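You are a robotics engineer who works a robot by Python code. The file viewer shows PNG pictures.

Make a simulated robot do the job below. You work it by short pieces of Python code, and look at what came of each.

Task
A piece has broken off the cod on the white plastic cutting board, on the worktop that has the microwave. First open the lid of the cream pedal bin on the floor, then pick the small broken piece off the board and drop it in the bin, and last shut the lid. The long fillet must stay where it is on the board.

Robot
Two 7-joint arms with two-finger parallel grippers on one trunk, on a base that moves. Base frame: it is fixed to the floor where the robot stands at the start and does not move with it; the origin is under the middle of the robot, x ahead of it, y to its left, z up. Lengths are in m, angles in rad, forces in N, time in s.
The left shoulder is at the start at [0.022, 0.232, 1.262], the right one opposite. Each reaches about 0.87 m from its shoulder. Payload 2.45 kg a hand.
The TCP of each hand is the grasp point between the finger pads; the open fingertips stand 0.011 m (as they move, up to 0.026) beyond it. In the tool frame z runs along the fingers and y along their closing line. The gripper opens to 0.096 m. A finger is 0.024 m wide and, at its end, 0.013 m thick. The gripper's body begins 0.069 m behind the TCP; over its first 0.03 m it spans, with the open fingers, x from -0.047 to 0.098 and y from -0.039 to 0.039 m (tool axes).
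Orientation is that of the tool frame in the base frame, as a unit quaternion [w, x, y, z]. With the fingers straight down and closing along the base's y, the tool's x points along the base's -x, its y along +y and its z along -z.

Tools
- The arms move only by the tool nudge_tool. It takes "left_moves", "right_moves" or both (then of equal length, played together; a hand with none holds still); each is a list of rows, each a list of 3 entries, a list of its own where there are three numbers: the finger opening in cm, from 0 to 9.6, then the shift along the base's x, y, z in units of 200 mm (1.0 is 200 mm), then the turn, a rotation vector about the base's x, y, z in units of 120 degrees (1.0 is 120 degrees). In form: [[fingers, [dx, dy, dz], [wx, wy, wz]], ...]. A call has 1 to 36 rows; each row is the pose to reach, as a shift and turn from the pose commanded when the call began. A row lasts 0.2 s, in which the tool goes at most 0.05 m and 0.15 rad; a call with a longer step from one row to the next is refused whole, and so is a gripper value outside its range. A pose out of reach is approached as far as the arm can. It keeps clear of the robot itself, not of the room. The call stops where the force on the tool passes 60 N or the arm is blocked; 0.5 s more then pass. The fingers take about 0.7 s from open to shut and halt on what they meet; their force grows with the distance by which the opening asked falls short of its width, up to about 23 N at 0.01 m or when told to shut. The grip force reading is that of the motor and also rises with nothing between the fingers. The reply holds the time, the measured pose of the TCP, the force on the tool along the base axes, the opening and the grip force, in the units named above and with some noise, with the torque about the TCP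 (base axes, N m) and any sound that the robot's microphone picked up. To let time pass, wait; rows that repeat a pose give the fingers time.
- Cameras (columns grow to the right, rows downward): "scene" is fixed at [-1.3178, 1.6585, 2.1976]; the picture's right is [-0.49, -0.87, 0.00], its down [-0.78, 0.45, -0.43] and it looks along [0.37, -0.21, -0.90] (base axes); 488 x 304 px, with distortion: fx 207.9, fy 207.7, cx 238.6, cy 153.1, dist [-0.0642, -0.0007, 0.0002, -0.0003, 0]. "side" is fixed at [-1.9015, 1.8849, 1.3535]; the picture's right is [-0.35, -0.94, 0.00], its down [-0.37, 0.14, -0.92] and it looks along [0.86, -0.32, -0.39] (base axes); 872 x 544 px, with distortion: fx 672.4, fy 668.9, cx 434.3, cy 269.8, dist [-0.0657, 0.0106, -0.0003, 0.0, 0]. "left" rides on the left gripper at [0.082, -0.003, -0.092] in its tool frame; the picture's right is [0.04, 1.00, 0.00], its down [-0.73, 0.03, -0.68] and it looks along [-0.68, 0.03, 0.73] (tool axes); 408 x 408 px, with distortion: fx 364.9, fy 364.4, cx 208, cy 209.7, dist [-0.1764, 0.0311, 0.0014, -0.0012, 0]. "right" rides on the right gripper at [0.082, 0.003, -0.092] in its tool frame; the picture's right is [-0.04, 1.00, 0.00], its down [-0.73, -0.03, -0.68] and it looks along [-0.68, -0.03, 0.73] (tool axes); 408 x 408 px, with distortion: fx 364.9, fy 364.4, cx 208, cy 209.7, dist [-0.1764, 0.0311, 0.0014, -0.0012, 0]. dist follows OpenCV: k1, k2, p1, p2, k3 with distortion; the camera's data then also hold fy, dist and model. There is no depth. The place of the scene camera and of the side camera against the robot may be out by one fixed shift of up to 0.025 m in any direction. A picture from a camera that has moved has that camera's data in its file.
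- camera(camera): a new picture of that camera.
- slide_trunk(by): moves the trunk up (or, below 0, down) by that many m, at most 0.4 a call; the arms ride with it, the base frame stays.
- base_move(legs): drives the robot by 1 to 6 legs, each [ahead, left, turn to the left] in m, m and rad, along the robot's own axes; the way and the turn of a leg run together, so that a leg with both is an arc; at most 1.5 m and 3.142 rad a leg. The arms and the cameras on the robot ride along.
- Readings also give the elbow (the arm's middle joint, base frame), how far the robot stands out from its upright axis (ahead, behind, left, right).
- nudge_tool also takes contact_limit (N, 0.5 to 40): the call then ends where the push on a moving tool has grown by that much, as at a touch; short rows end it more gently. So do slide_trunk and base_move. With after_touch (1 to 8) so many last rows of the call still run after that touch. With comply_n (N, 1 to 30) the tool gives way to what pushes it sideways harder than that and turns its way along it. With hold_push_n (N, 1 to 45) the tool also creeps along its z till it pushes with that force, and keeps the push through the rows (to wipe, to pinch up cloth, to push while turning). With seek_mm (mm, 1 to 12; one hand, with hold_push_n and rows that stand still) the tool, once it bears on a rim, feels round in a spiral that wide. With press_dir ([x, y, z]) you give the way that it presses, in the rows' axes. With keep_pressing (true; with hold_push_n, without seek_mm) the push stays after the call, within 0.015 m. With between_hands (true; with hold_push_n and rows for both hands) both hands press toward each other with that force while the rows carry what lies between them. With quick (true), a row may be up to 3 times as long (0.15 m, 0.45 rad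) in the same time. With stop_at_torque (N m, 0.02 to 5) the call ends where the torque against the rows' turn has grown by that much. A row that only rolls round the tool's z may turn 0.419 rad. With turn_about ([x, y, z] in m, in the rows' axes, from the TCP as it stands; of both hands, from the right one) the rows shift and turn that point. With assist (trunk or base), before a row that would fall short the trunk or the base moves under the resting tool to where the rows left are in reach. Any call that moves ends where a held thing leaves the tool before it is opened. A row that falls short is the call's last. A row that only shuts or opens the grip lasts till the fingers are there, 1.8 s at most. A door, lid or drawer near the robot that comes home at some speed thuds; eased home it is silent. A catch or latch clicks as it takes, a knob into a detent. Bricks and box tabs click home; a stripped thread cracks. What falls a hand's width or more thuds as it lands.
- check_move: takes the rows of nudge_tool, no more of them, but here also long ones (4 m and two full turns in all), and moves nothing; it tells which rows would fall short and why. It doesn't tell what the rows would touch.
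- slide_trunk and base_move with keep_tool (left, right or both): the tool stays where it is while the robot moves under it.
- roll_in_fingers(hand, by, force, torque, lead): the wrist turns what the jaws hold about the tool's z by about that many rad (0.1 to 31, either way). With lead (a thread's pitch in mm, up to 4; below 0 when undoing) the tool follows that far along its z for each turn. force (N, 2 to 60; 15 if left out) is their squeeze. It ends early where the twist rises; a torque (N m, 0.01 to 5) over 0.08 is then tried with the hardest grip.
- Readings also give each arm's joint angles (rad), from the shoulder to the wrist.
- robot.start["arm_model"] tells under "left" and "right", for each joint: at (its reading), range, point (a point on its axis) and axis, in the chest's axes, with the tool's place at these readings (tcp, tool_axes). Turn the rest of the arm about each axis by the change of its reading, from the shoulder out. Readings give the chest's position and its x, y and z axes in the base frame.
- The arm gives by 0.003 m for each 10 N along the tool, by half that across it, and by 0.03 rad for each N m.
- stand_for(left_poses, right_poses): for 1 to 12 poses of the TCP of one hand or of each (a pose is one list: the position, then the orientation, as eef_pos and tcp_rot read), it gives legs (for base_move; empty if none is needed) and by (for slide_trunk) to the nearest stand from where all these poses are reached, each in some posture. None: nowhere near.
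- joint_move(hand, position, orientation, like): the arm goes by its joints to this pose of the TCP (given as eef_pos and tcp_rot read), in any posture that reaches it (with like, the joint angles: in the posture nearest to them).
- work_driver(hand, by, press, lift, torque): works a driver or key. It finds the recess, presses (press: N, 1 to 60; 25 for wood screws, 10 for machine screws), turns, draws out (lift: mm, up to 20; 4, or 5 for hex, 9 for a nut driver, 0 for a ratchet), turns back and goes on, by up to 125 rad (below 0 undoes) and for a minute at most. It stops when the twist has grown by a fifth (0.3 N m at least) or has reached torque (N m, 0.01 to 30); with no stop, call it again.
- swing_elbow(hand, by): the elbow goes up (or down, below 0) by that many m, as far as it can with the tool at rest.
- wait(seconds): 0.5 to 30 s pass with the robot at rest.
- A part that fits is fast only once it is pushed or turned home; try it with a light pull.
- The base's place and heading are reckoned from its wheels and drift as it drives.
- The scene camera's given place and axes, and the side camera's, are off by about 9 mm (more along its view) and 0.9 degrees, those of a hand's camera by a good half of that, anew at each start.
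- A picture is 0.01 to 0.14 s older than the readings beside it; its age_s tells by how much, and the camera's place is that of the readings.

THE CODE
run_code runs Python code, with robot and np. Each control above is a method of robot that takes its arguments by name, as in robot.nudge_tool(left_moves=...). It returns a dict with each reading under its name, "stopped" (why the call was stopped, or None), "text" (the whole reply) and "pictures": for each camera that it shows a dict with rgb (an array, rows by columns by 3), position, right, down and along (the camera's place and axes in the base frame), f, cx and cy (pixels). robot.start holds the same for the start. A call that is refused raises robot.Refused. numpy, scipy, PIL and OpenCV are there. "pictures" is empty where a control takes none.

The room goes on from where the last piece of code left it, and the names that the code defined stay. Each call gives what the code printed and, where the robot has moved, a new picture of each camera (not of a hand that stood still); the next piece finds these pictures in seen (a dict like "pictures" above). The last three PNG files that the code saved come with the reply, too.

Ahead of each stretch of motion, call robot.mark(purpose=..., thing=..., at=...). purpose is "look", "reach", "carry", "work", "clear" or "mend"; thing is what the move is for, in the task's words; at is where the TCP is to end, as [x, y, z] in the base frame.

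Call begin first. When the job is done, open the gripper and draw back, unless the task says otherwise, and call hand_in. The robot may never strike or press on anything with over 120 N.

Request:
begin()

```text
The code runs in /workdir/runs/start0.
t: 0.0
left_eef_pos: [0.3814, 0.0258, 0.8484]
left_tcp_rot: [-0.001, 0.0, 1.0, 0.0]
left_ft_force: [-0.5, 0.3, -0.2]
left_ft_torque: [0.01, 0.01, 0.02]
left_finger_gap: 0.0963
left_grasp_force: 0.0
left_joint angles: [0.424, 0.127, -0.784, 1.796, 0.41, -1.981, 0.888]
left_elbow: [0.181, 0.255, 0.9553]
right_eef_pos: [0.323, -0.3163, 0.7586]
right_tcp_rot: [0.001, -0.001, 1.0, 0.0]
right_ft_force: [-0.1, 0.6, 0.0]
right_ft_torque: [0.01, -0.03, 0.0]
right_finger_gap: 0.0961
right_grasp_force: 0.1
right_joint angles: [0.237, 0.993, -0.841, 1.923, 0.822, -1.321, 0.766]
right_elbow: [0.0865, -0.5101, 1.0663]
trunk travel left (down, up): [-0.429, 0.138]
robot x, y, heading: [-0.0027, -0.0016, 0.003]
stands out: [0.435, 0.3, 0.321, 0.59]
chest position: [0.0057, -0.0027, 1.2614]
chest axes: [[0.9999, 0.0, -0.0134], [0.0, 1.0, 0.0021], [0.0134, -0.0021, 0.9999]]
at 0 s; pictures: scene, right, left, side
```

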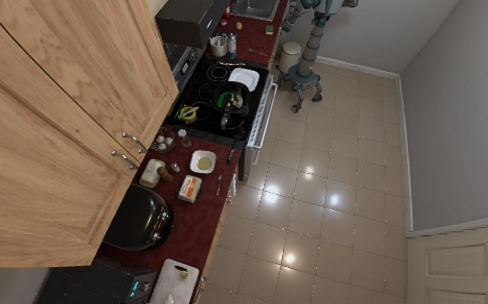

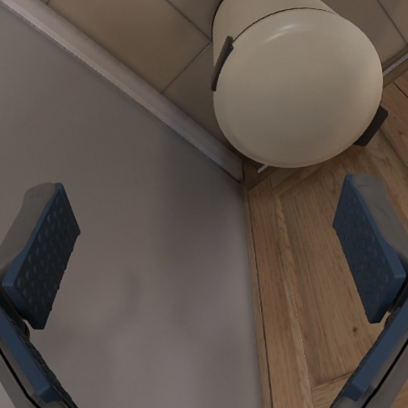

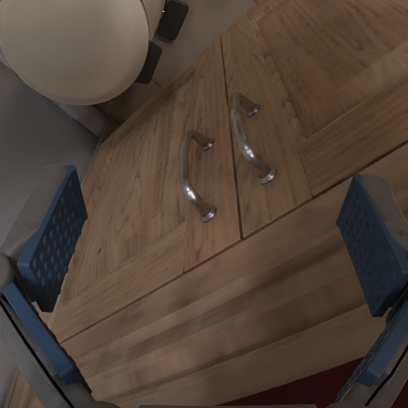

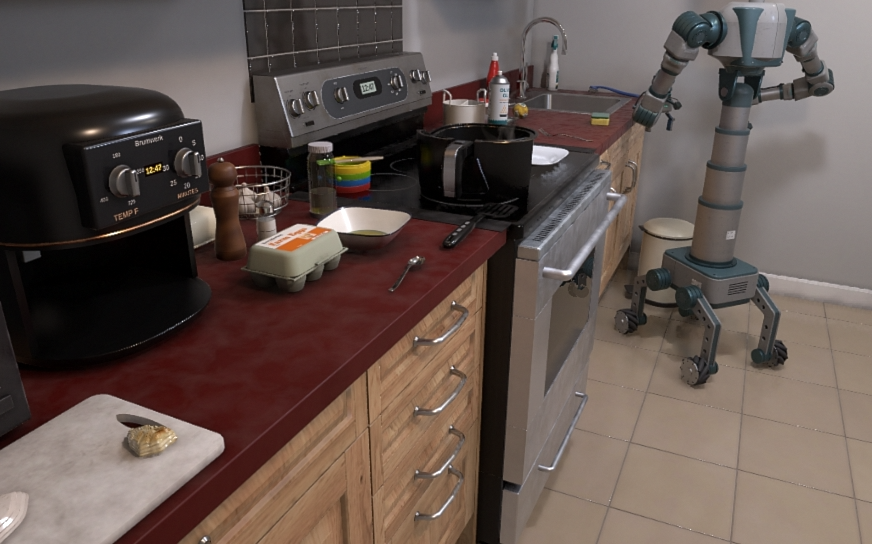

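```python
import cv2, json
from PIL import Image
S=robot.start
print(S.keys())
for k,p in S['pictures'].items():
    print(k,{a:(b if a!='rgb' else b.shape) for a,b in p.items()})
print(S['arm_model'])
def save(p,name,box=None,z=2):
    im=Image.fromarray(p['rgb'])
    if box: im=im.crop(box)
    im=im.resize((int(im.width*z),int(im.height*z)),Image.LANCZOS); im.save(name)
P=S['pictures']
save(P['scene'],'a.png',None,3)
save(P['side'],'b.png',(560,150,860,420),4)
save(P['right'],'c.png',None,2.5)
```

```text
dict_keys(['stopped', 'text', 't', 'left_eef_pos', 'left_tcp_rot', 'left_ft_force', 'left_ft_torque', 'left_finger_gap', 'left_grasp_force', 'left_joint angles', 'left_elbow', 'right_eef_pos', 'right_tcp_rot', 'right_ft_force', 'right_ft_torque', 'right_finger_gap', 'right_grasp_force', 'right_joint angles', 'right_elbow', 'trunk travel left (down, up)', 'robot x, y, heading', 'stands out', 'chest position', 'chest axes', 'pictures', 'arm_model'])
scene {'position': array([-1.3178,  1.6585,  2.1976]), 'right': array([-0.4947, -0.869 ,  0.    ]), 'down': array([-0.7849,  0.4468, -0.4294]), 'along': array([ 0.3732, -0.2124, -0.9031]), 'f': 207.9, 'cx': 238.6, 'cy': 153.1, 'fy': 207.7, 'dist': array([-0.0642, -0.0007,  0.0002, -0.0003,  0.    ]), 'model': 'radial', 'age_s': 0.06, 'rgb': (304, 488, 3)}
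right {'position': array([ 0.2438, -0.313 ,  0.8496]), 'right': array([ 3.840e-02,  9.993e-01, -3.000e-04]), 'down': array([ 0.7351, -0.0281,  0.6774]), 'along': array([ 0.677 , -0.0262, -0.7356]), 'f': 364.9, 'cx': 208.0, 'cy': 209.7, 'fy': 364.4, 'dist': array([-0.1764,  0.0311,  0.0014, -0.0012,  0.    ]), 'model': 'radial', 'age_s': 0.026, 'rgb': (408, 408, 3)}
left {'position': array([0.3002, 0.0235, 0.9408]), 'right': array([-0.04  ,  0.9992,  0.0019]), 'down': array([0.7336, 0.028 , 0.679 ]), 'along': array([ 0.6784,  0.0286, -0.7342]), 'f': 364.9, 'cx': 208.0, 'cy': 209.7, 'fy': 364.4, 'dist': array([-0.1764,  0.0311,  0.0014, -0.0012,  0.    ]), 'model': 'radial', 'age_s': 0.036, 'rgb': (408, 408, 3)}
side {'position': array([-1.9015,  1.8849,  1.3535]), 'right': array([-0.3526, -0.9358,  0.    ]), 'down': array([-0.3661,  0.138 , -0.9203]), 'along': array([ 0.8612, -0.3245, -0.3912]), 'f': 672.4, 'cx': 434.3, 'cy': 269.8, 'fy': 668.9, 'dist': array([-0.0657,  0.0106, -0.0003,  0.    ,  0.    ]), 'model': 'radial', 'age_s': 0.07, 'rgb': (544, 872, 3)}
{'left': {'at': [0.42394, 0.12723, -0.78435, 1.79612, 0.40998, -1.98095, 0.88872], 'range': [[-1.15192, 2.96706], [-0.40143, 2.56563], [-2.56563, 2.56563], [0.03491, 2.51327], [-2.86234, 2.86234], [-2.00713, 2.00713], [-3.00197, 3.00197]], 'point': [[0.0167, 0.164, 0.0009], [0.0167, 0.235, 0.0007], [0.0589, 0.2479, -0.0923], [0.1783, 0.2566, -0.3028], [0.2531, 0.1835, -0.2866], [0.3765, 0.0305, -0.1985], [0.3773, 0.0303, -0.2535]], 'axis': [[0.0, -1.0, 0.0021], [0.9104, 0.0008, 0.4138], [-0.4105, -0.125, 0.9033], [-0.6059, -0.7029, -0.3726], [-0.5725, 0.7105, -0.4092], [-0.7759, -0.6308, -0.0097], [-0.0148, 0.0027, 0.9999]], 'slides': [False, False, False, False, False, False, False], 'tcp': [0.3795, 0.0299, -0.4051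], 'tool_axes': [[-0.9999, -0.0005, -0.0148], [-0.0004, 1.0, -0.0028], [0.0148, -0.0027, -0.9999]]}, 'right': {'at': [0.23719, 0.99292, -0.84142, 1.92353, 0.82188, -1.32087, 0.76637], 'range': [[-1.15192, 2.96706], [-0.40143, 2.56563], [-2.56563, 2.56563], [0.03491, 2.51327], [-2.86234, 2.86234], [-2.00713, 2.00713], [-3.00197, 3.00197]], 'point': [[0.0167, -0.1588, 0.0016], [0.0167, -0.2298, 0.0017], [0.03, -0.3161, -0.0527], [0.0854, -0.5053, -0.1935], [0.1686, -0.4569, -0.2375], [0.3198, -0.3124, -0.289], [0.3207, -0.3125, -0.344]], 'axis': [[0.0, -1.0, 0.0021], [-0.9714, -0.0005, -0.2376], [0.1297, -0.8387, -0.5289], [0.5917, -0.3625, 0.7201], [0.7019, 0.6711, -0.2389], [0.6933, -0.7205, 0.0131], [0.0153, -0.0035, -0.9999]], 'slides': [False, False, False, False, False, False, False], 'tcp': [0.323, -0.3131, -0.4955], 'tool_axes': [[-0.9999, 0.0, -0.0153], [0.0001, 1.0, -0.0035], [0.0153, -0.0035, -0.9999]]}}
at 0 s; pictures: a.png, b.png, c.png
```

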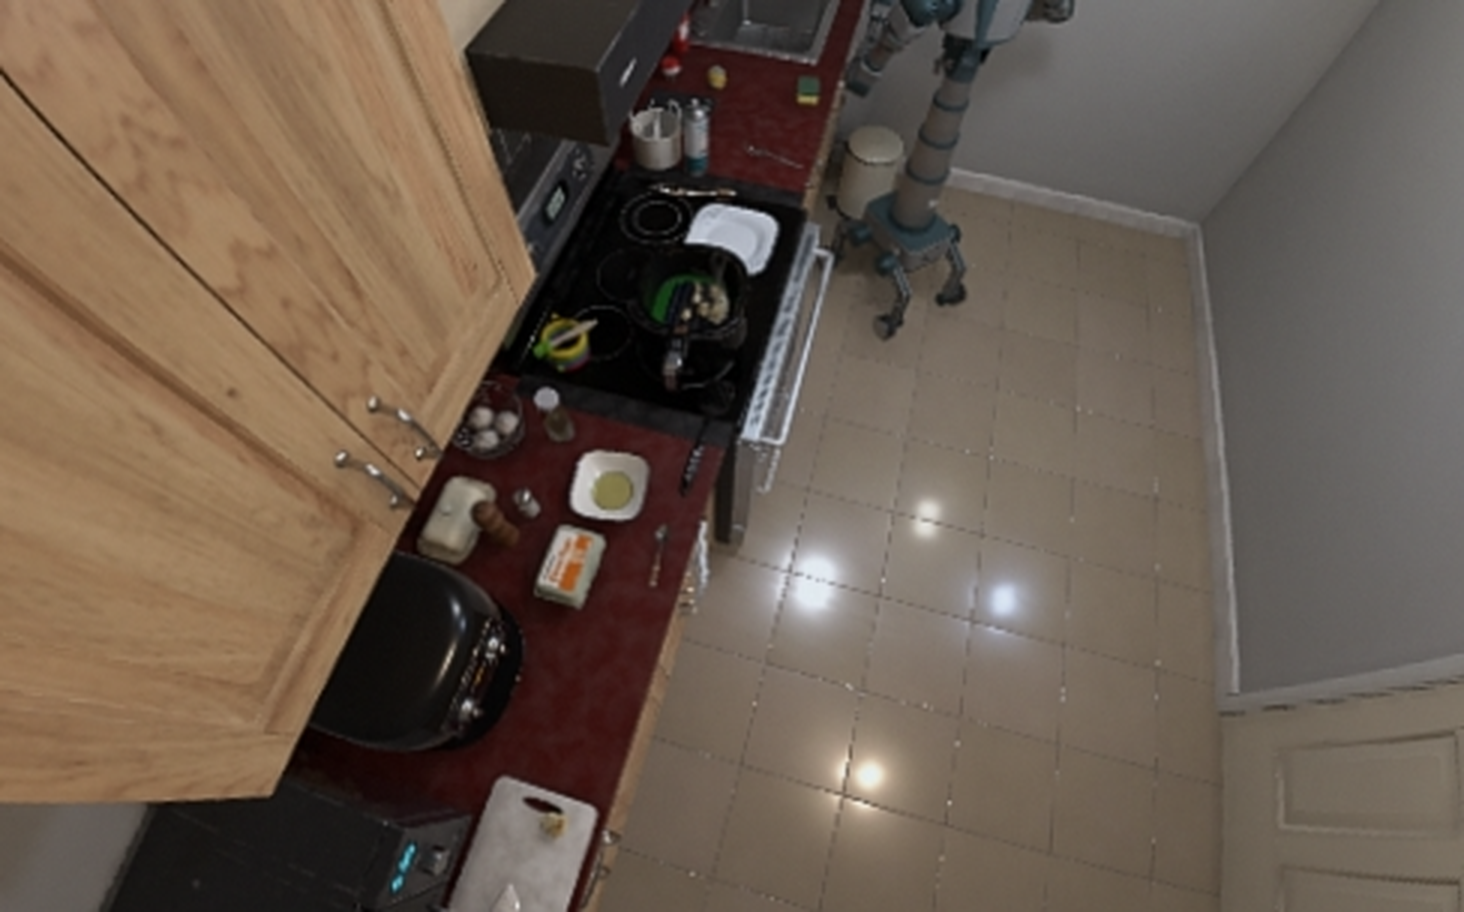

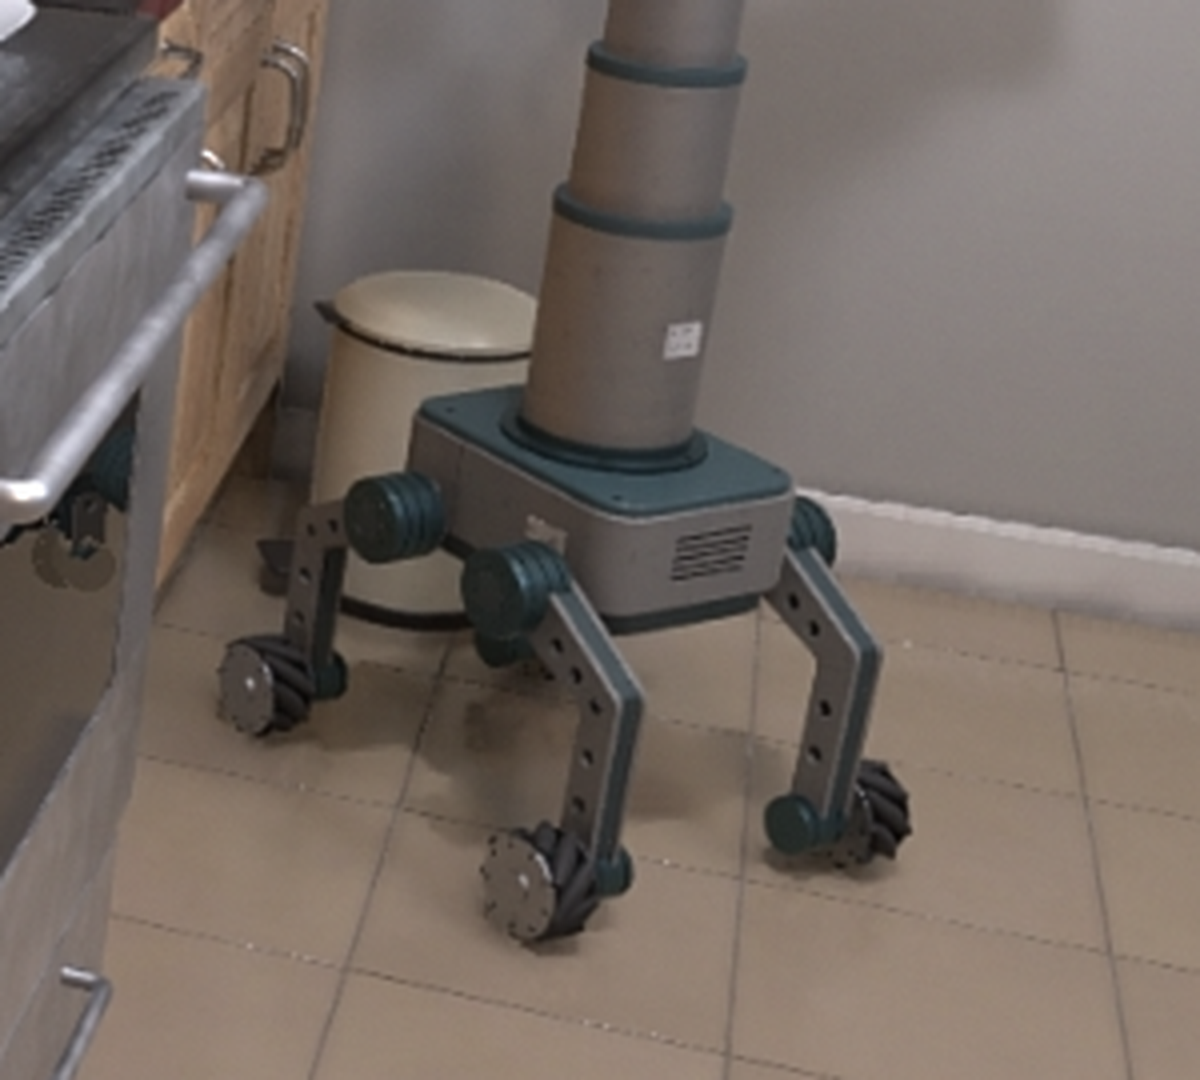

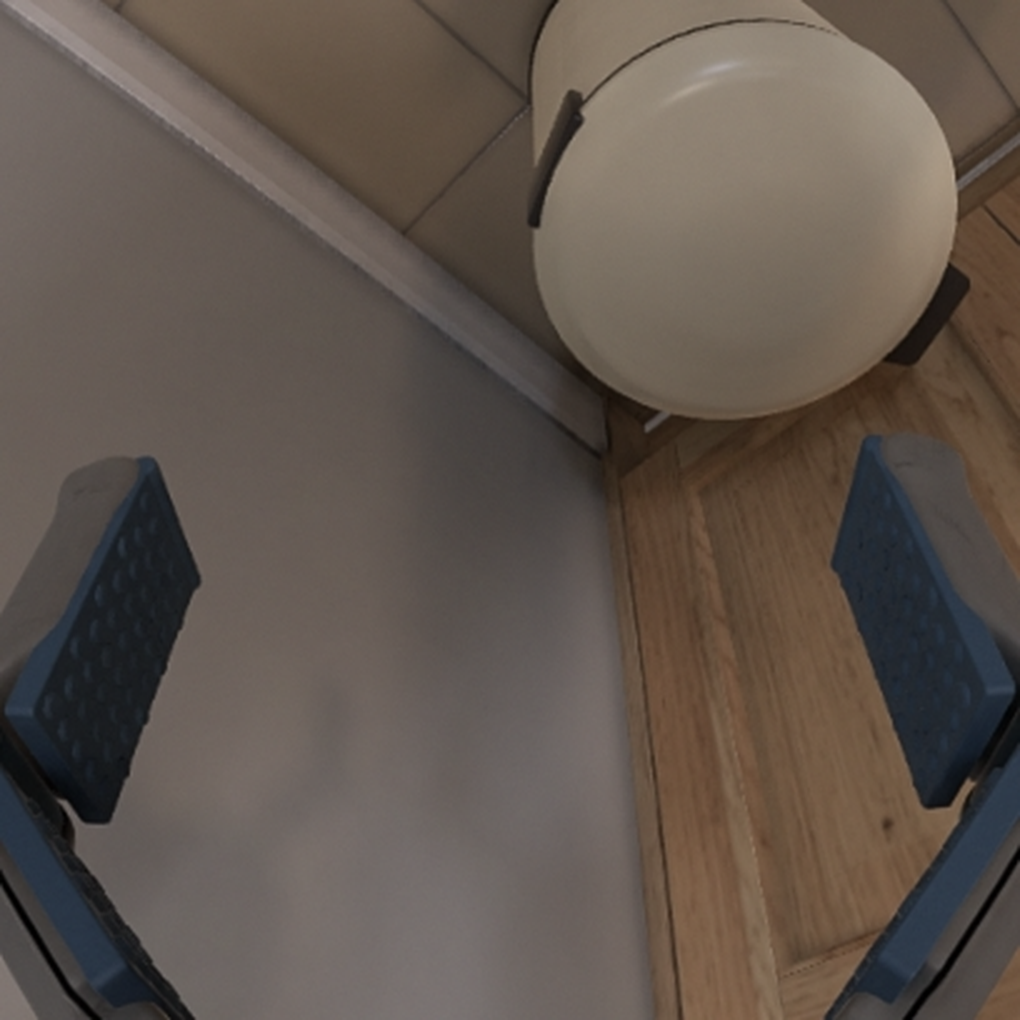

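```python
from scipy.spatial.transform import Rotation as Rot
from scipy.optimize import least_squares
np.set_printoptions(precision=4,suppress=True)
def K(p): return np.array([[p['f'],0,p['cx']],[0,p.get('fy',p['f']),p['cy']],[0,0,1.]])
def RC(p): return np.array([p['right'],p['down'],p['along']]).T
def ray(p,uv):
    x=cv2.undistortPointsIter(np.array([[uv]],float),K(p),np.array(p['dist'],float),None,None,(3,50,1e-9))[0,0]
    d=RC(p)@np.array([x[0],x[1],1]); return np.array(p['position'],float),d/np.linalg.norm(d)
def onz(p,uv,z):
    o,d=ray(p,uv); return o+d*(z-o[2])/d[2]
def proj(p,X):
    X=np.atleast_2d(np.array(X,float)); c=(X-p['position'])@RC(p)
    return cv2.projectPoints(c,np.zeros(3),np.zeros(3),K(p),np.array(p['dist'],float))[0][:,0]
def tri(*obs):
    A=np.zeros((3,3));b=np.zeros(3);rs=[]
    for p,uv in obs:
        o,d=ray(p,uv);M=np.eye(3)-np.outer(d,d);A+=M;b+=M@o;rs.append((o,M))
    X=np.linalg.solve(A,b); return X,[round(float(np.linalg.norm(M@(X-o))),4) for o,M in rs]
def grid(p,name,box,z,step=10,gain=1.0,pts=None):
    im=Image.fromarray(np.clip(p['rgb']*gain,0,255).astype(np.uint8)).crop(box); im=im.resize((int(im.width*z),int(im.height*z)),Image.BICUBIC)
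    a=np.array(im)
    for u in range((box[0]+step-1)//step*step,box[2],step):
        x=int((u+.5-box[0])*z); cv2.line(a,(x,0),(x,8),(255,255,0),1); cv2.putText(a,str(u),(x-12,20),0,0.38,(255,255,0),1)
        for v in range((box[1]+step-1)//step*step,box[3],step):
            cv2.circle(a,(x,int((v+.5-box[1])*z)),1,(0,255,255),-1)
    for v in range((box[1]+step-1)//step*step,box[3],step):
        y=int((v+.5-box[1])*z); cv2.putText(a,str(v),(0,y+4),0,0.38,(255,255,0),1)
    if pts is not None:
        for u,v in proj(p,pts): cv2.circle(a,(int((u+.5-box[0])*z),int((v+.5-box[1])*z)),2,(255,0,0),-1)
    Image.fromarray(a).save(name)
def avg(cam,n=6):
    ps=[robot.camera(camera=cam)['pictures'][cam] for _ in range(n)]
    p=dict(ps[-1]); p['rgb']=np.mean([q['rgb'] for q in ps],0).astype(np.uint8)
    for k in ['position','right','down','along']: p[k]=np.mean([q[k] for q in ps],0)
    return p
P0={c:avg(c) for c in ['left','right','side','scene']}
grid(P0['left'],'a.png',(0,0,220,150),5,gain=1.7)
grid(P0['right'],'b.png',(195,0,408,190),5,gain=1.5)
grid(P0['side'],'c.png',(610,200,720,340),7,gain=1.3)
```

```text
at 0 s; pictures: a.png, b.png, c.png
```

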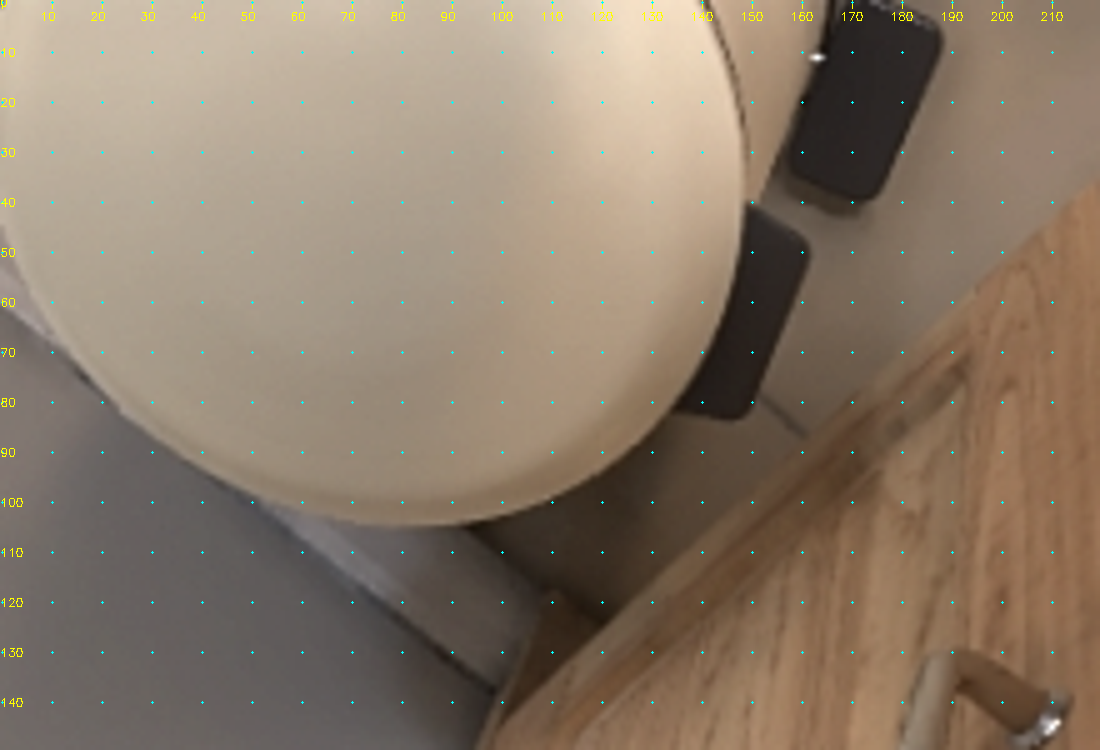

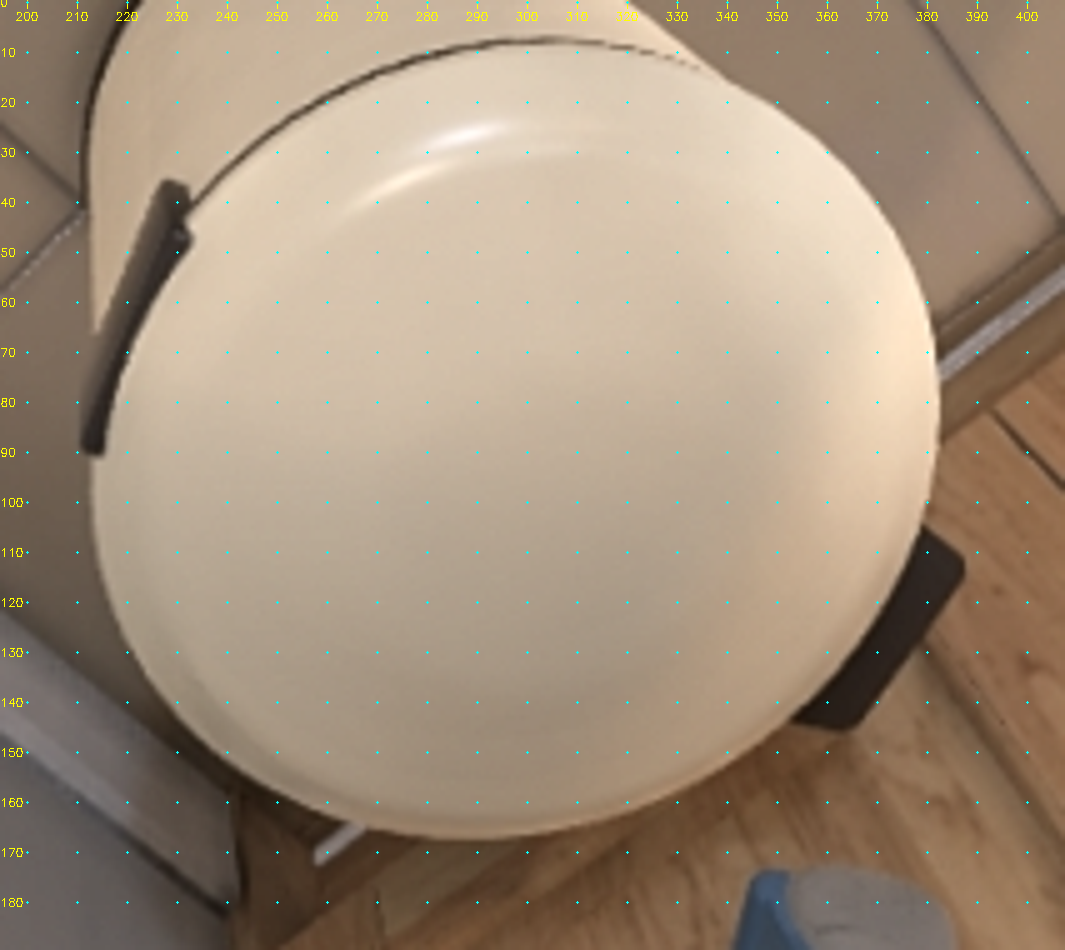

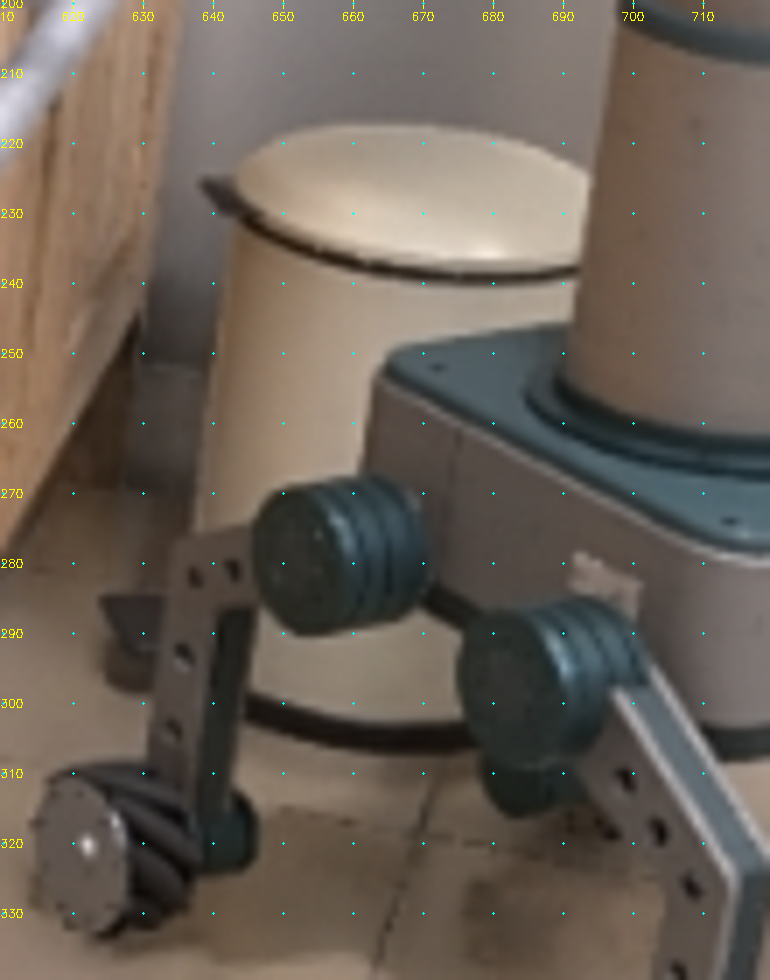

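```python
L,R_,SD,SC=P0['left'],P0['right'],P0['side'],P0['scene']
t1=tri((L,(162.5,47.5)),(R_,(388.5,112)));t2=tri((L,(148,84)),(R_,(365,146.3)))
print('tab corners',t1,t2, np.linalg.norm(t1[0]-t2[0]))
print(proj(SD,[t1[0],t2[0]]))
print('tab root',tri((L,(149,40)),(R_,(379,104.5))),tri((L,(134,82)),(R_,(352.5,143.5))))
# lid outline fit
oR=[(240,32.5),(260,19.3),(280,10.7),(300,7.7),(320,9),(350,21),(370,41),(380,62),(382.5,80),(380,100),(370,123),(340,152),(320,162),(290,167.3),(260,162),(240,151),(220,123),(213,95)]
oL=[(139,0),(145,12),(149,35),(146.5,55),(140,72),(120,94),(100,103),(80,104.5),(60,102),(40,94.5),(20,78),(10,65)]
def f(x):
    r=[]
    for p,o in((R_,oR),(L,oL)):
        for uv in o: r.append(np.linalg.norm(onz(p,uv,x[2])[:2]-x[:2])-x[3])
    return r
s=least_squares(f,[.45,-.17,.4,.12]);print(s.x,np.round(s.fun,4))
z=s.x[2]
for uv in [(229,36),(213,90),(231,46)]: print('hinge',onz(R_,uv,z),onz(R_,uv,z-.01))
for uv in [(189,4),(175,41),(157,33)]: print('pedal',onz(L,uv,.04))
print('wall/floor',[onz(R_,uv,0) for uv in [(47,3),(162,92),(240,157)]])
print('cab bottom', [onz(L,uv,0.1) for uv in [(220,36),(160,89),(100,146)]])
grid(L,'a.png',(0,0,408,408),2.5,20,gain=1.7)
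grid(SD,'b.png',(0,370,260,544),5,10,gain=1.1)
grid(SC,'c.png',(130,240,220,304),12,5,gain=1.1)
```

```text
tab corners (array([ 0.4971, -0.0417,  0.3551]), [0.0053, 0.0053]) (array([ 0.5591, -0.0678,  0.358 ]), [0.0049, 0.0049]) 0.06742845473552585
[[641.8056 221.2305]
 [638.3612 216.0219]]
tab root (array([ 0.4837, -0.0622,  0.3579]), [0.0048, 0.0048]) (array([ 0.5545, -0.0909,  0.3586]), [0.0038, 0.0038])
[ 0.4751 -0.1875  0.3563  0.1254] [ 0.0026  0.0006  0.0006 -0.0005 -0.0012 -0.0023 -0.0028 -0.0019 -0.001
  0.0002  0.0019  0.0033  0.005   0.0056  0.0047  0.0039  0.0004  0.0017
  0.0025  0.0032  0.0016 -0.0006 -0.0018 -0.0035 -0.0042 -0.0061 -0.0048
 -0.0023 -0.0026 -0.0024]
hinge [ 0.3874 -0.2908  0.3563] [ 0.3903 -0.2904  0.3463]
hinge [ 0.4645 -0.3144  0.3563] [ 0.469  -0.3144  0.3463]
hinge [ 0.401  -0.2883  0.3563] [ 0.4042 -0.2878  0.3463]
pedal [ 0.4883 -0.0106  0.04  ]
pedal [ 0.5777 -0.0434  0.04  ]
pedal [ 0.5588 -0.0866  0.04  ]
wall/floor [array([ 0.3854, -0.6766,  0.    ]), array([ 0.6237, -0.4419,  0.    ]), array([ 0.8278, -0.2457,  0.    ])]
cab bottom [array([0.544 , 0.0621, 0.1   ]), array([ 0.6791, -0.077 ,  0.1   ]), array([ 0.8495, -0.2499,  0.1   ])]
at 0 s; pictures: a.png, b.png, c.png
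```

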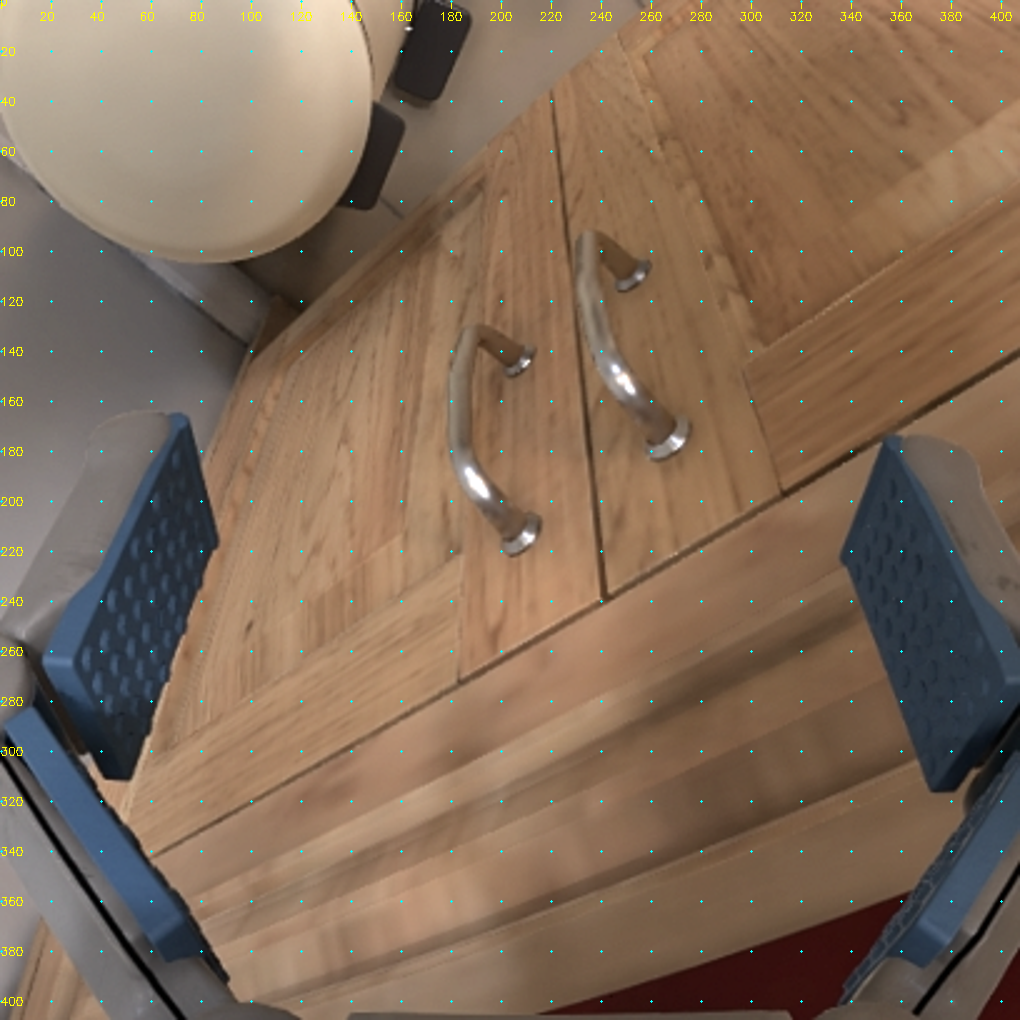

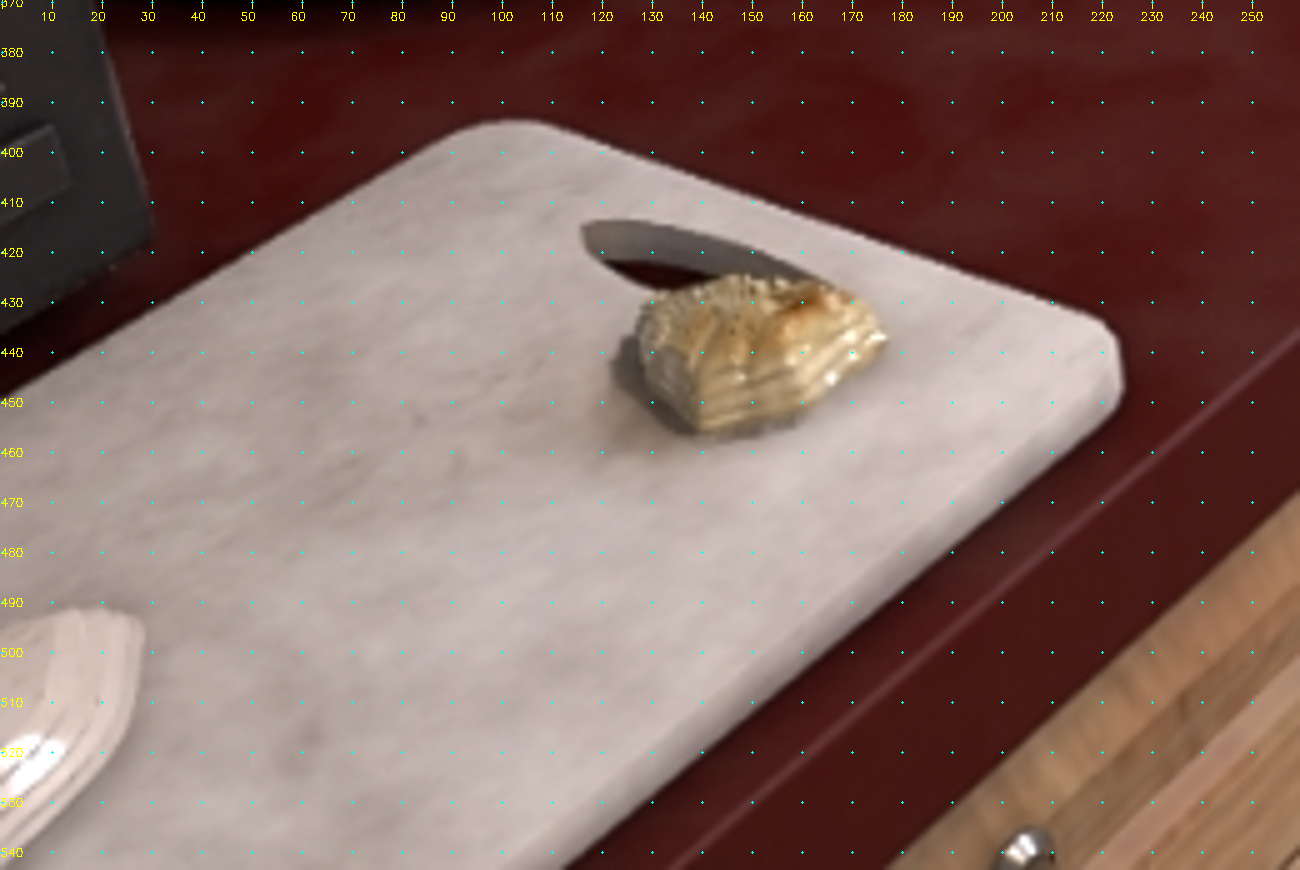

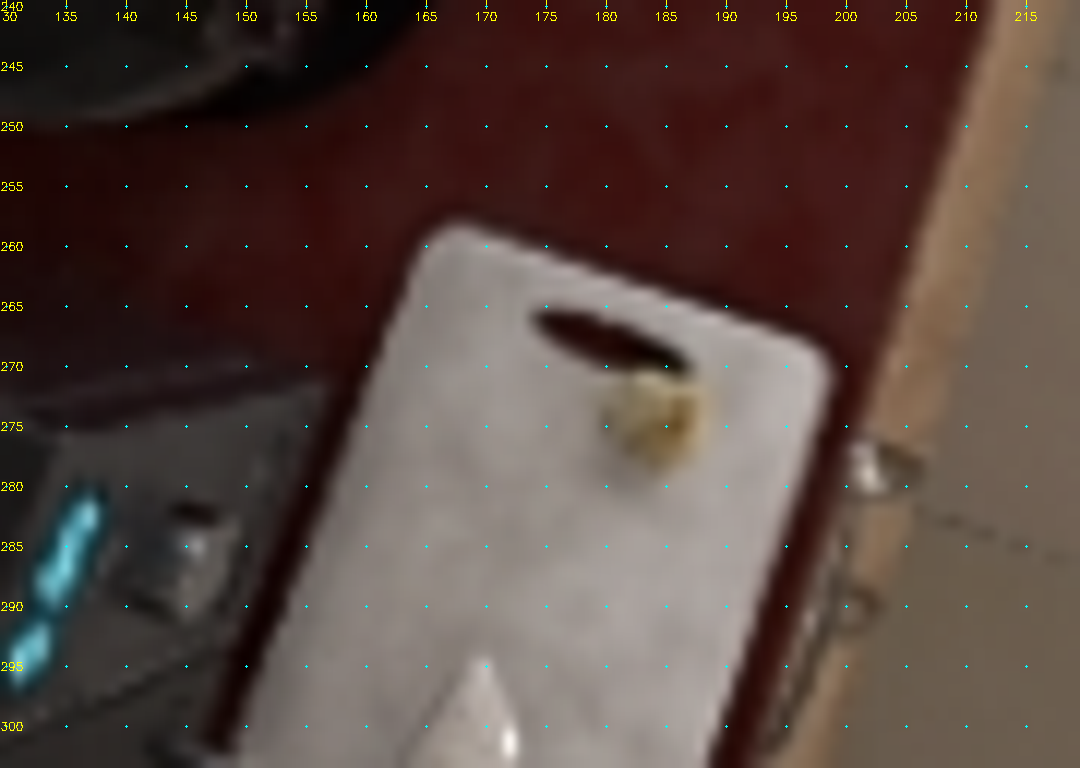

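```python
grid(SD,'a.png',(560,80,720,310),5,10,gain=1.3)
grid(R_,'b.png',(200,150,408,408),4,10,gain=1.6)
pc=tri((SD,(151,438)),(SC,(184,274.5)));print('piece',pc)
print('board corners',tri((SD,(104,394)),(SC,(166.5,258.5))),tri((SD,(222,436)),(SC,(198.5,269.5))),'hole end',tri((SD,(116,416)),(SC,(173.5,266))),'fillet tip',tri((SD,(26,494)),(SC,(170,294))))
```

```text
piece (array([-1.2801,  1.9676,  0.9318]), [0.0076, 0.0076])
board corners (array([-1.1589,  2.0228,  0.9222]), [0.0081, 0.0081]) (array([-1.2955,  1.8938,  0.9266]), [0.0029, 0.0029]) hole end (array([-1.213 ,  2.0049,  0.9231]), [0.0062, 0.0062]) fillet tip (array([-1.3291,  2.0752,  0.9297]), [0.0049, 0.0049])
at 0 s; pictures: a.png, b.png
```

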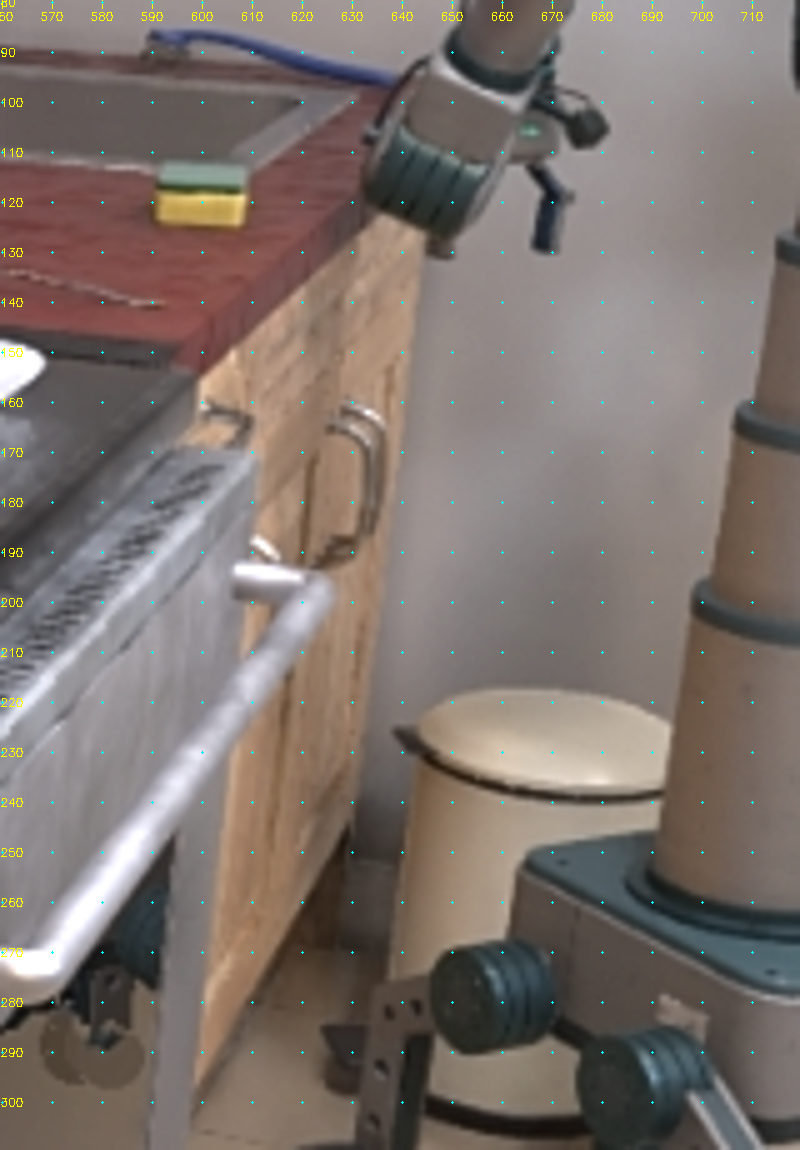

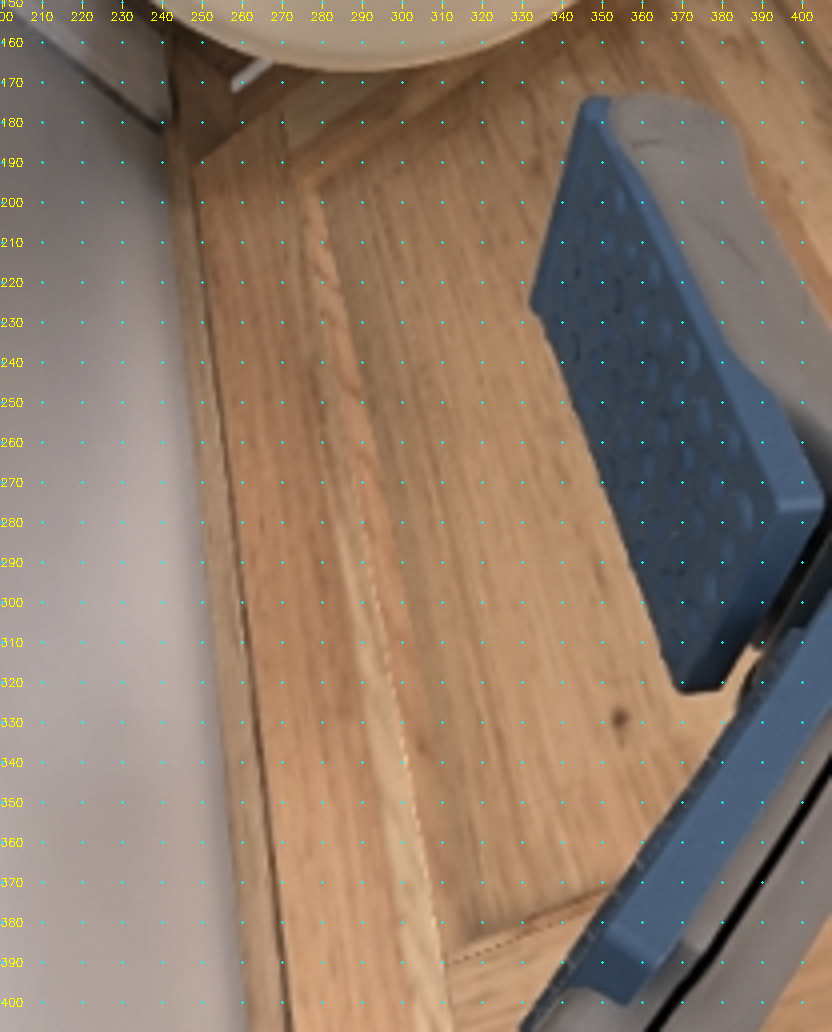

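```python
th=np.radians(44.5); N=np.array([np.cos(th),np.sin(th),0]); M=np.array([np.sin(th),-np.cos(th),0]); Z=np.array([0,0,1.])
def nm(X): X=np.array(X); return np.array([X@N,X@M,X[...,2]]).T
for a,b in [((266,175),(625,165)),((208,213),(628,161)),((253,110),(622,192)),((207,144),(626,188))]:
    X,e=tri((L,a),(SD,b));print('handle mount',nm(X),e)
print('door corner',nm(tri((L,(99,147)),(R_,(247.5,191)))[0]))
print('counter edge side',[nm(onz(SD,uv,.912)) for uv in [(135,543),(258,437),(503,235),(594,149),(630,123)]])
print('counter edge scene',[nm(onz(SC,uv,.912)) for uv in [(192.5,303),(212,241),(241,148),(268,64),(287,2)]])
print('stove handle',[ (nm(tri((SD,a),(SC,b))[0]),tri((SD,a),(SC,b))[1]) for a,b in [((567,275),(260,148)),((623,198),(276,85))]])
print('side wall',[nm(onz(SC,uv,0)) for uv in [(397,79),(408,232),(318,62)]])
print('wheels',[onz(SD,uv,0.05) for uv in [(626,321),(694,371),(775,353)]])
AM=S['arm_model']
def fk(h,q,full=False):
    m=AM[h];R=np.eye(3);t=np.zeros(3);pts=[]
    for i in range(7):
        p=np.array(m['point'][i]);a=np.array(m['axis'][i]);a=a/np.linalg.norm(a)
        pts.append(R@p+t)
        Ri=Rot.from_rotvec(a*(q[i]-m['at'][i])).as_matrix()
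        t=t+R@(p-Ri@p);R=R@Ri
    T=np.array(m['tool_axes']).T
    return (R@np.array(m['tcp'])+t,R@T,np.array(pts))
def q2R(q): return Rot.from_quat([q[1],q[2],q[3],q[0]]).as_matrix()
def R2q(R): q=Rot.from_matrix(R).as_quat(); return [float(q[3]),float(q[0]),float(q[1]),float(q[2])]
def ik(h,p,R,q0,chest,Rc=None,w=0.01):
    Rc=np.array(S['chest axes']).T if Rc is None else Rc
    pl=Rc.T@(p-chest);Rl=Rc.T@R;rg=np.array(AM[h]['range'])
    def f(q):
        a,b,_=fk(h,q);return np.r_[a-pl,0.3*Rot.from_matrix(b@Rl.T).as_rotvec(),w*(q-q0)]
    s=least_squares(f,np.clip(q0,rg[:,0]+.03,rg[:,1]-.03),bounds=(rg[:,0]+.02,rg[:,1]-.02))
    return s.x,np.linalg.norm(s.fun[:6]),fk(h,s.x)[2]@Rc.T+chest
print(np.array(S['chest axes']).T@fk('left',AM['left']['at'])[0]+S['chest position'],S['left_eef_pos'])
```

```text
handle mount [0.428  0.3009 0.6363] [0.013, 0.013]
handle mount [0.4283 0.3811 0.6363] [0.0124, 0.0124]
handle mount [0.4252 0.2978 0.5091] [0.0088, 0.0088]
handle mount [0.4228 0.3774 0.5081] [0.0104, 0.0104]
door corner [0.4193 0.7439 0.1545]
counter edge side [array([ 0.381 , -2.3958,  0.912 ]), array([ 0.3795, -2.2279,  0.912 ]), array([ 0.354 , -1.5241,  0.912 ]), array([ 0.3588, -0.7069,  0.912 ]), array([ 0.3341, -0.2356,  0.912 ])]
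counter edge scene [array([ 0.3839, -2.424 ,  0.912 ]), array([ 0.3836, -2.1003,  0.912 ]), array([ 0.3842, -1.4763,  0.912 ]), array([ 0.378 , -0.6166,  0.912 ]), array([0.3801, 0.4307, 0.912 ])]
stove handle [(array([ 0.2595, -1.3747,  0.7864]), [0.0015, 0.0015]), (array([ 0.2645, -0.6983,  0.7706]), [0.0036, 0.0036])]
side wall [array([-1.4457,  0.7371,  0.    ]), array([-1.4435, -1.4963,  0.    ]), array([-0.2358,  0.7094,  0.    ])]
wheels [array([0.1632, 0.2425, 0.05  ]), array([-0.2665,  0.2461,  0.05  ]), array([-0.2769, -0.1423,  0.05  ])]
[0.3797 0.0281 0.8513] [0.3814, 0.0258, 0.8484]
at 0 s; pictures: none, as the robot has not moved
```

```python
for h,p in(('left',L),('right',R_)):
    Rt=q2R(S[h+'_tcp_rot']);t=np.array(S[h+'_eef_pos'])
    pts=np.array([[sx*.012,sy*.048,.011] for sy in(-1,1) for sx in(1,-1)])
    print(h,proj(p,pts@Rt.T+t), 'cam in tool',Rt.T@(p['position']-t),'\n',Rt.T@RC(p))
def two(p,name,gain=2.0):
    grid(p,'t1.png',(0,150,110,340),5,10,gain=gain);grid(p,'t2.png',(298,150,408,340),5,10,gain=gain)
    Image.fromarray(np.hstack([np.array(Image.open('t1.png')),np.array(Image.open('t2.png'))])).save(name)
    import os;os.remove('t1.png');os.remove('t2.png')
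two(L,'a.png');two(R_,'b.png')
```

```text
left [[ 66.5427 149.6309]
 [ 79.5066 201.6209]
 [342.6791 158.4718]
 [325.8652 208.5836]] cam in tool [ 0.0814 -0.0023 -0.0922] 
 [[ 0.04   -0.7322 -0.6799]
 [ 0.9992  0.028   0.0286]
 [-0.0018 -0.6805  0.7328]]
right [[ 66.7376 157.1209]
 [ 84.4654 208.443 ]
 [347.5828 147.746 ]
 [334.8065 200.9674]] cam in tool [ 0.079   0.0035 -0.0912] 
 [[-0.0404 -0.7364 -0.6755]
 [ 0.9992 -0.0296 -0.0276]
 [ 0.0004 -0.6759  0.737 ]]
at 0 s; pictures: a.png, b.png
```

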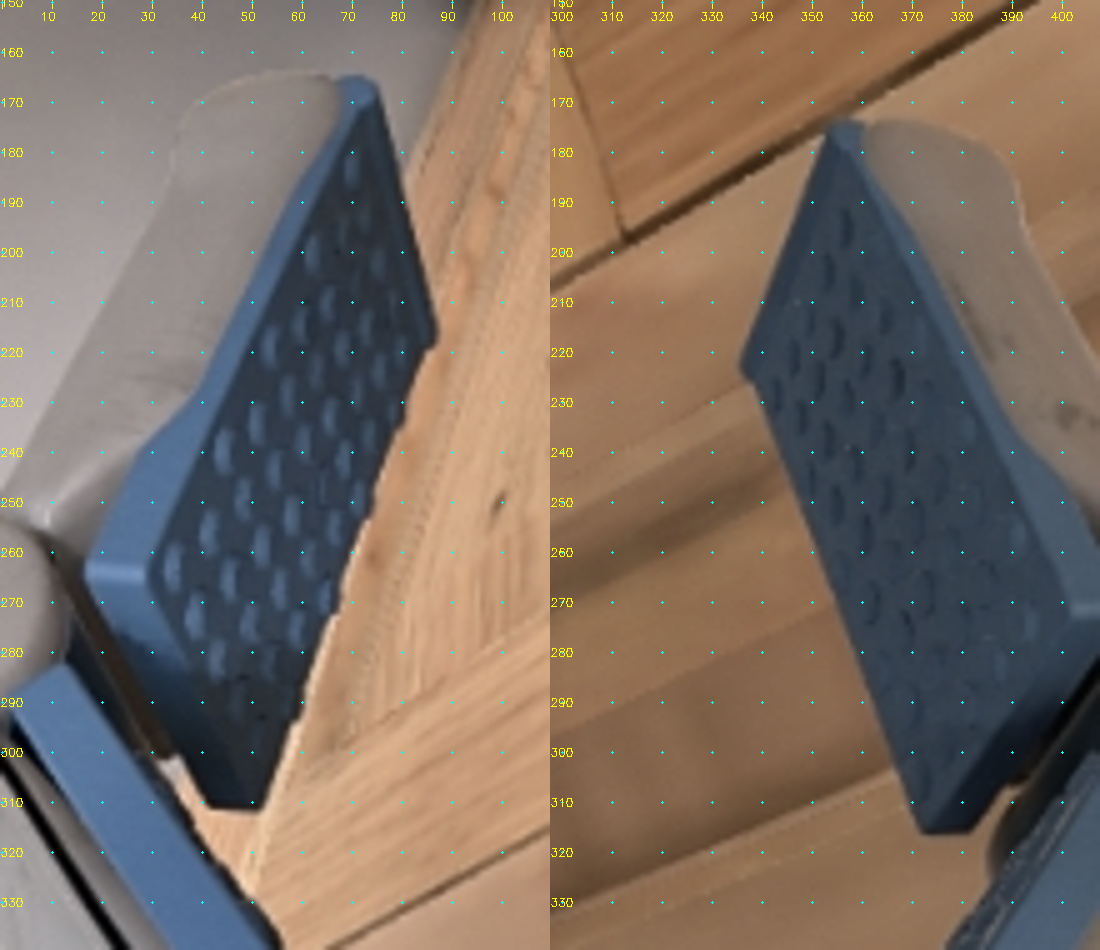

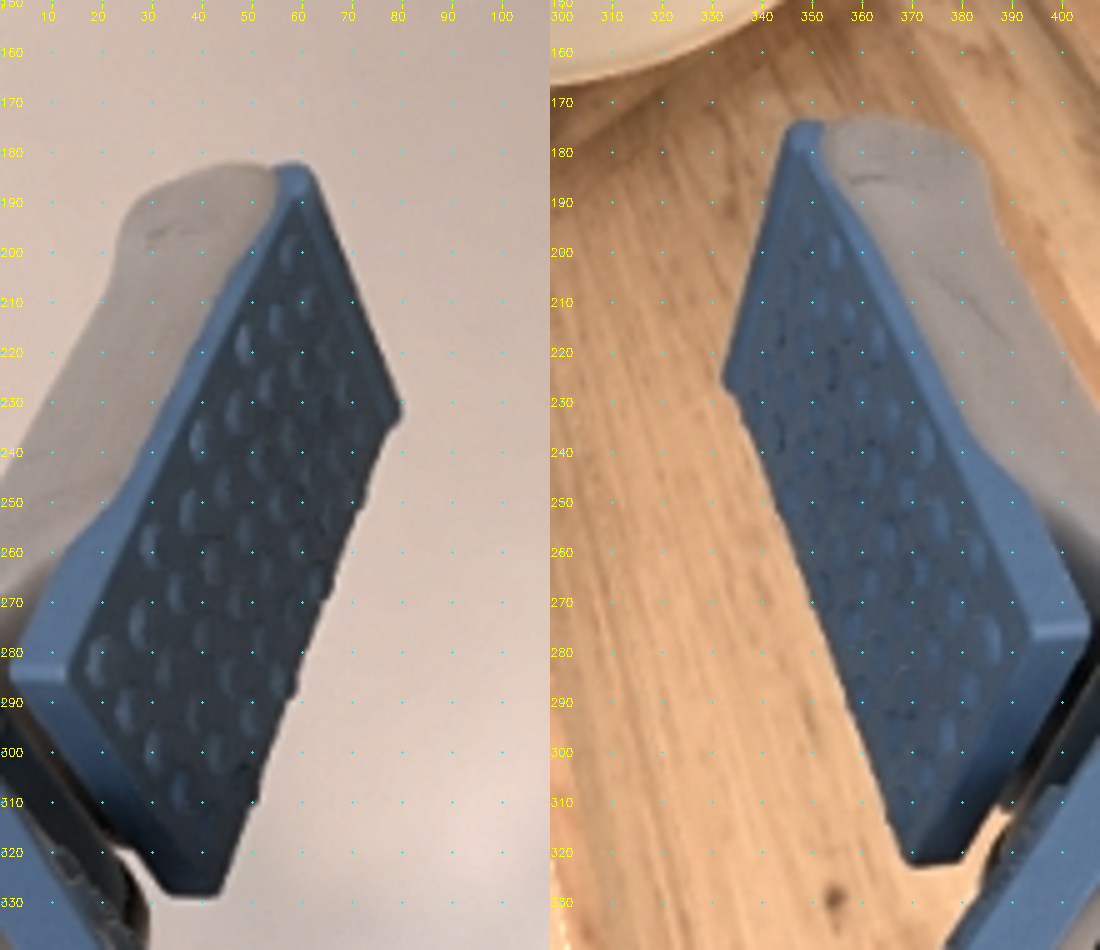

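```python
NOM={'left':(np.array([.082,-.003,-.092]),None),'right':(np.array([.082,.003,-.092]),None)}
# mean mount from several readings
for h in NOM:
    A=[];B=[]
    for i in range(12):
        r=robot.camera(camera=h);p=r['pictures'][h]
        if i==0: print([k for k in r if k!='text'])
        A.append(p['position']);B.append(RC(p))
    print(h,np.mean(A,0),np.std(A,0),np.std(B,0).max())
print(r['text'])
```

```text
['stopped', 'taken', 'pictures']
left [0.3002 0.0235 0.9408] [0. 0. 0.] 1.1102230246251565e-16
['stopped', 'taken', 'pictures']
right [ 0.2438 -0.313   0.8496] [0. 0. 0.] 1.1102230246251565e-16
taken
at 0 s; pictures: none, as the robot has not moved
```

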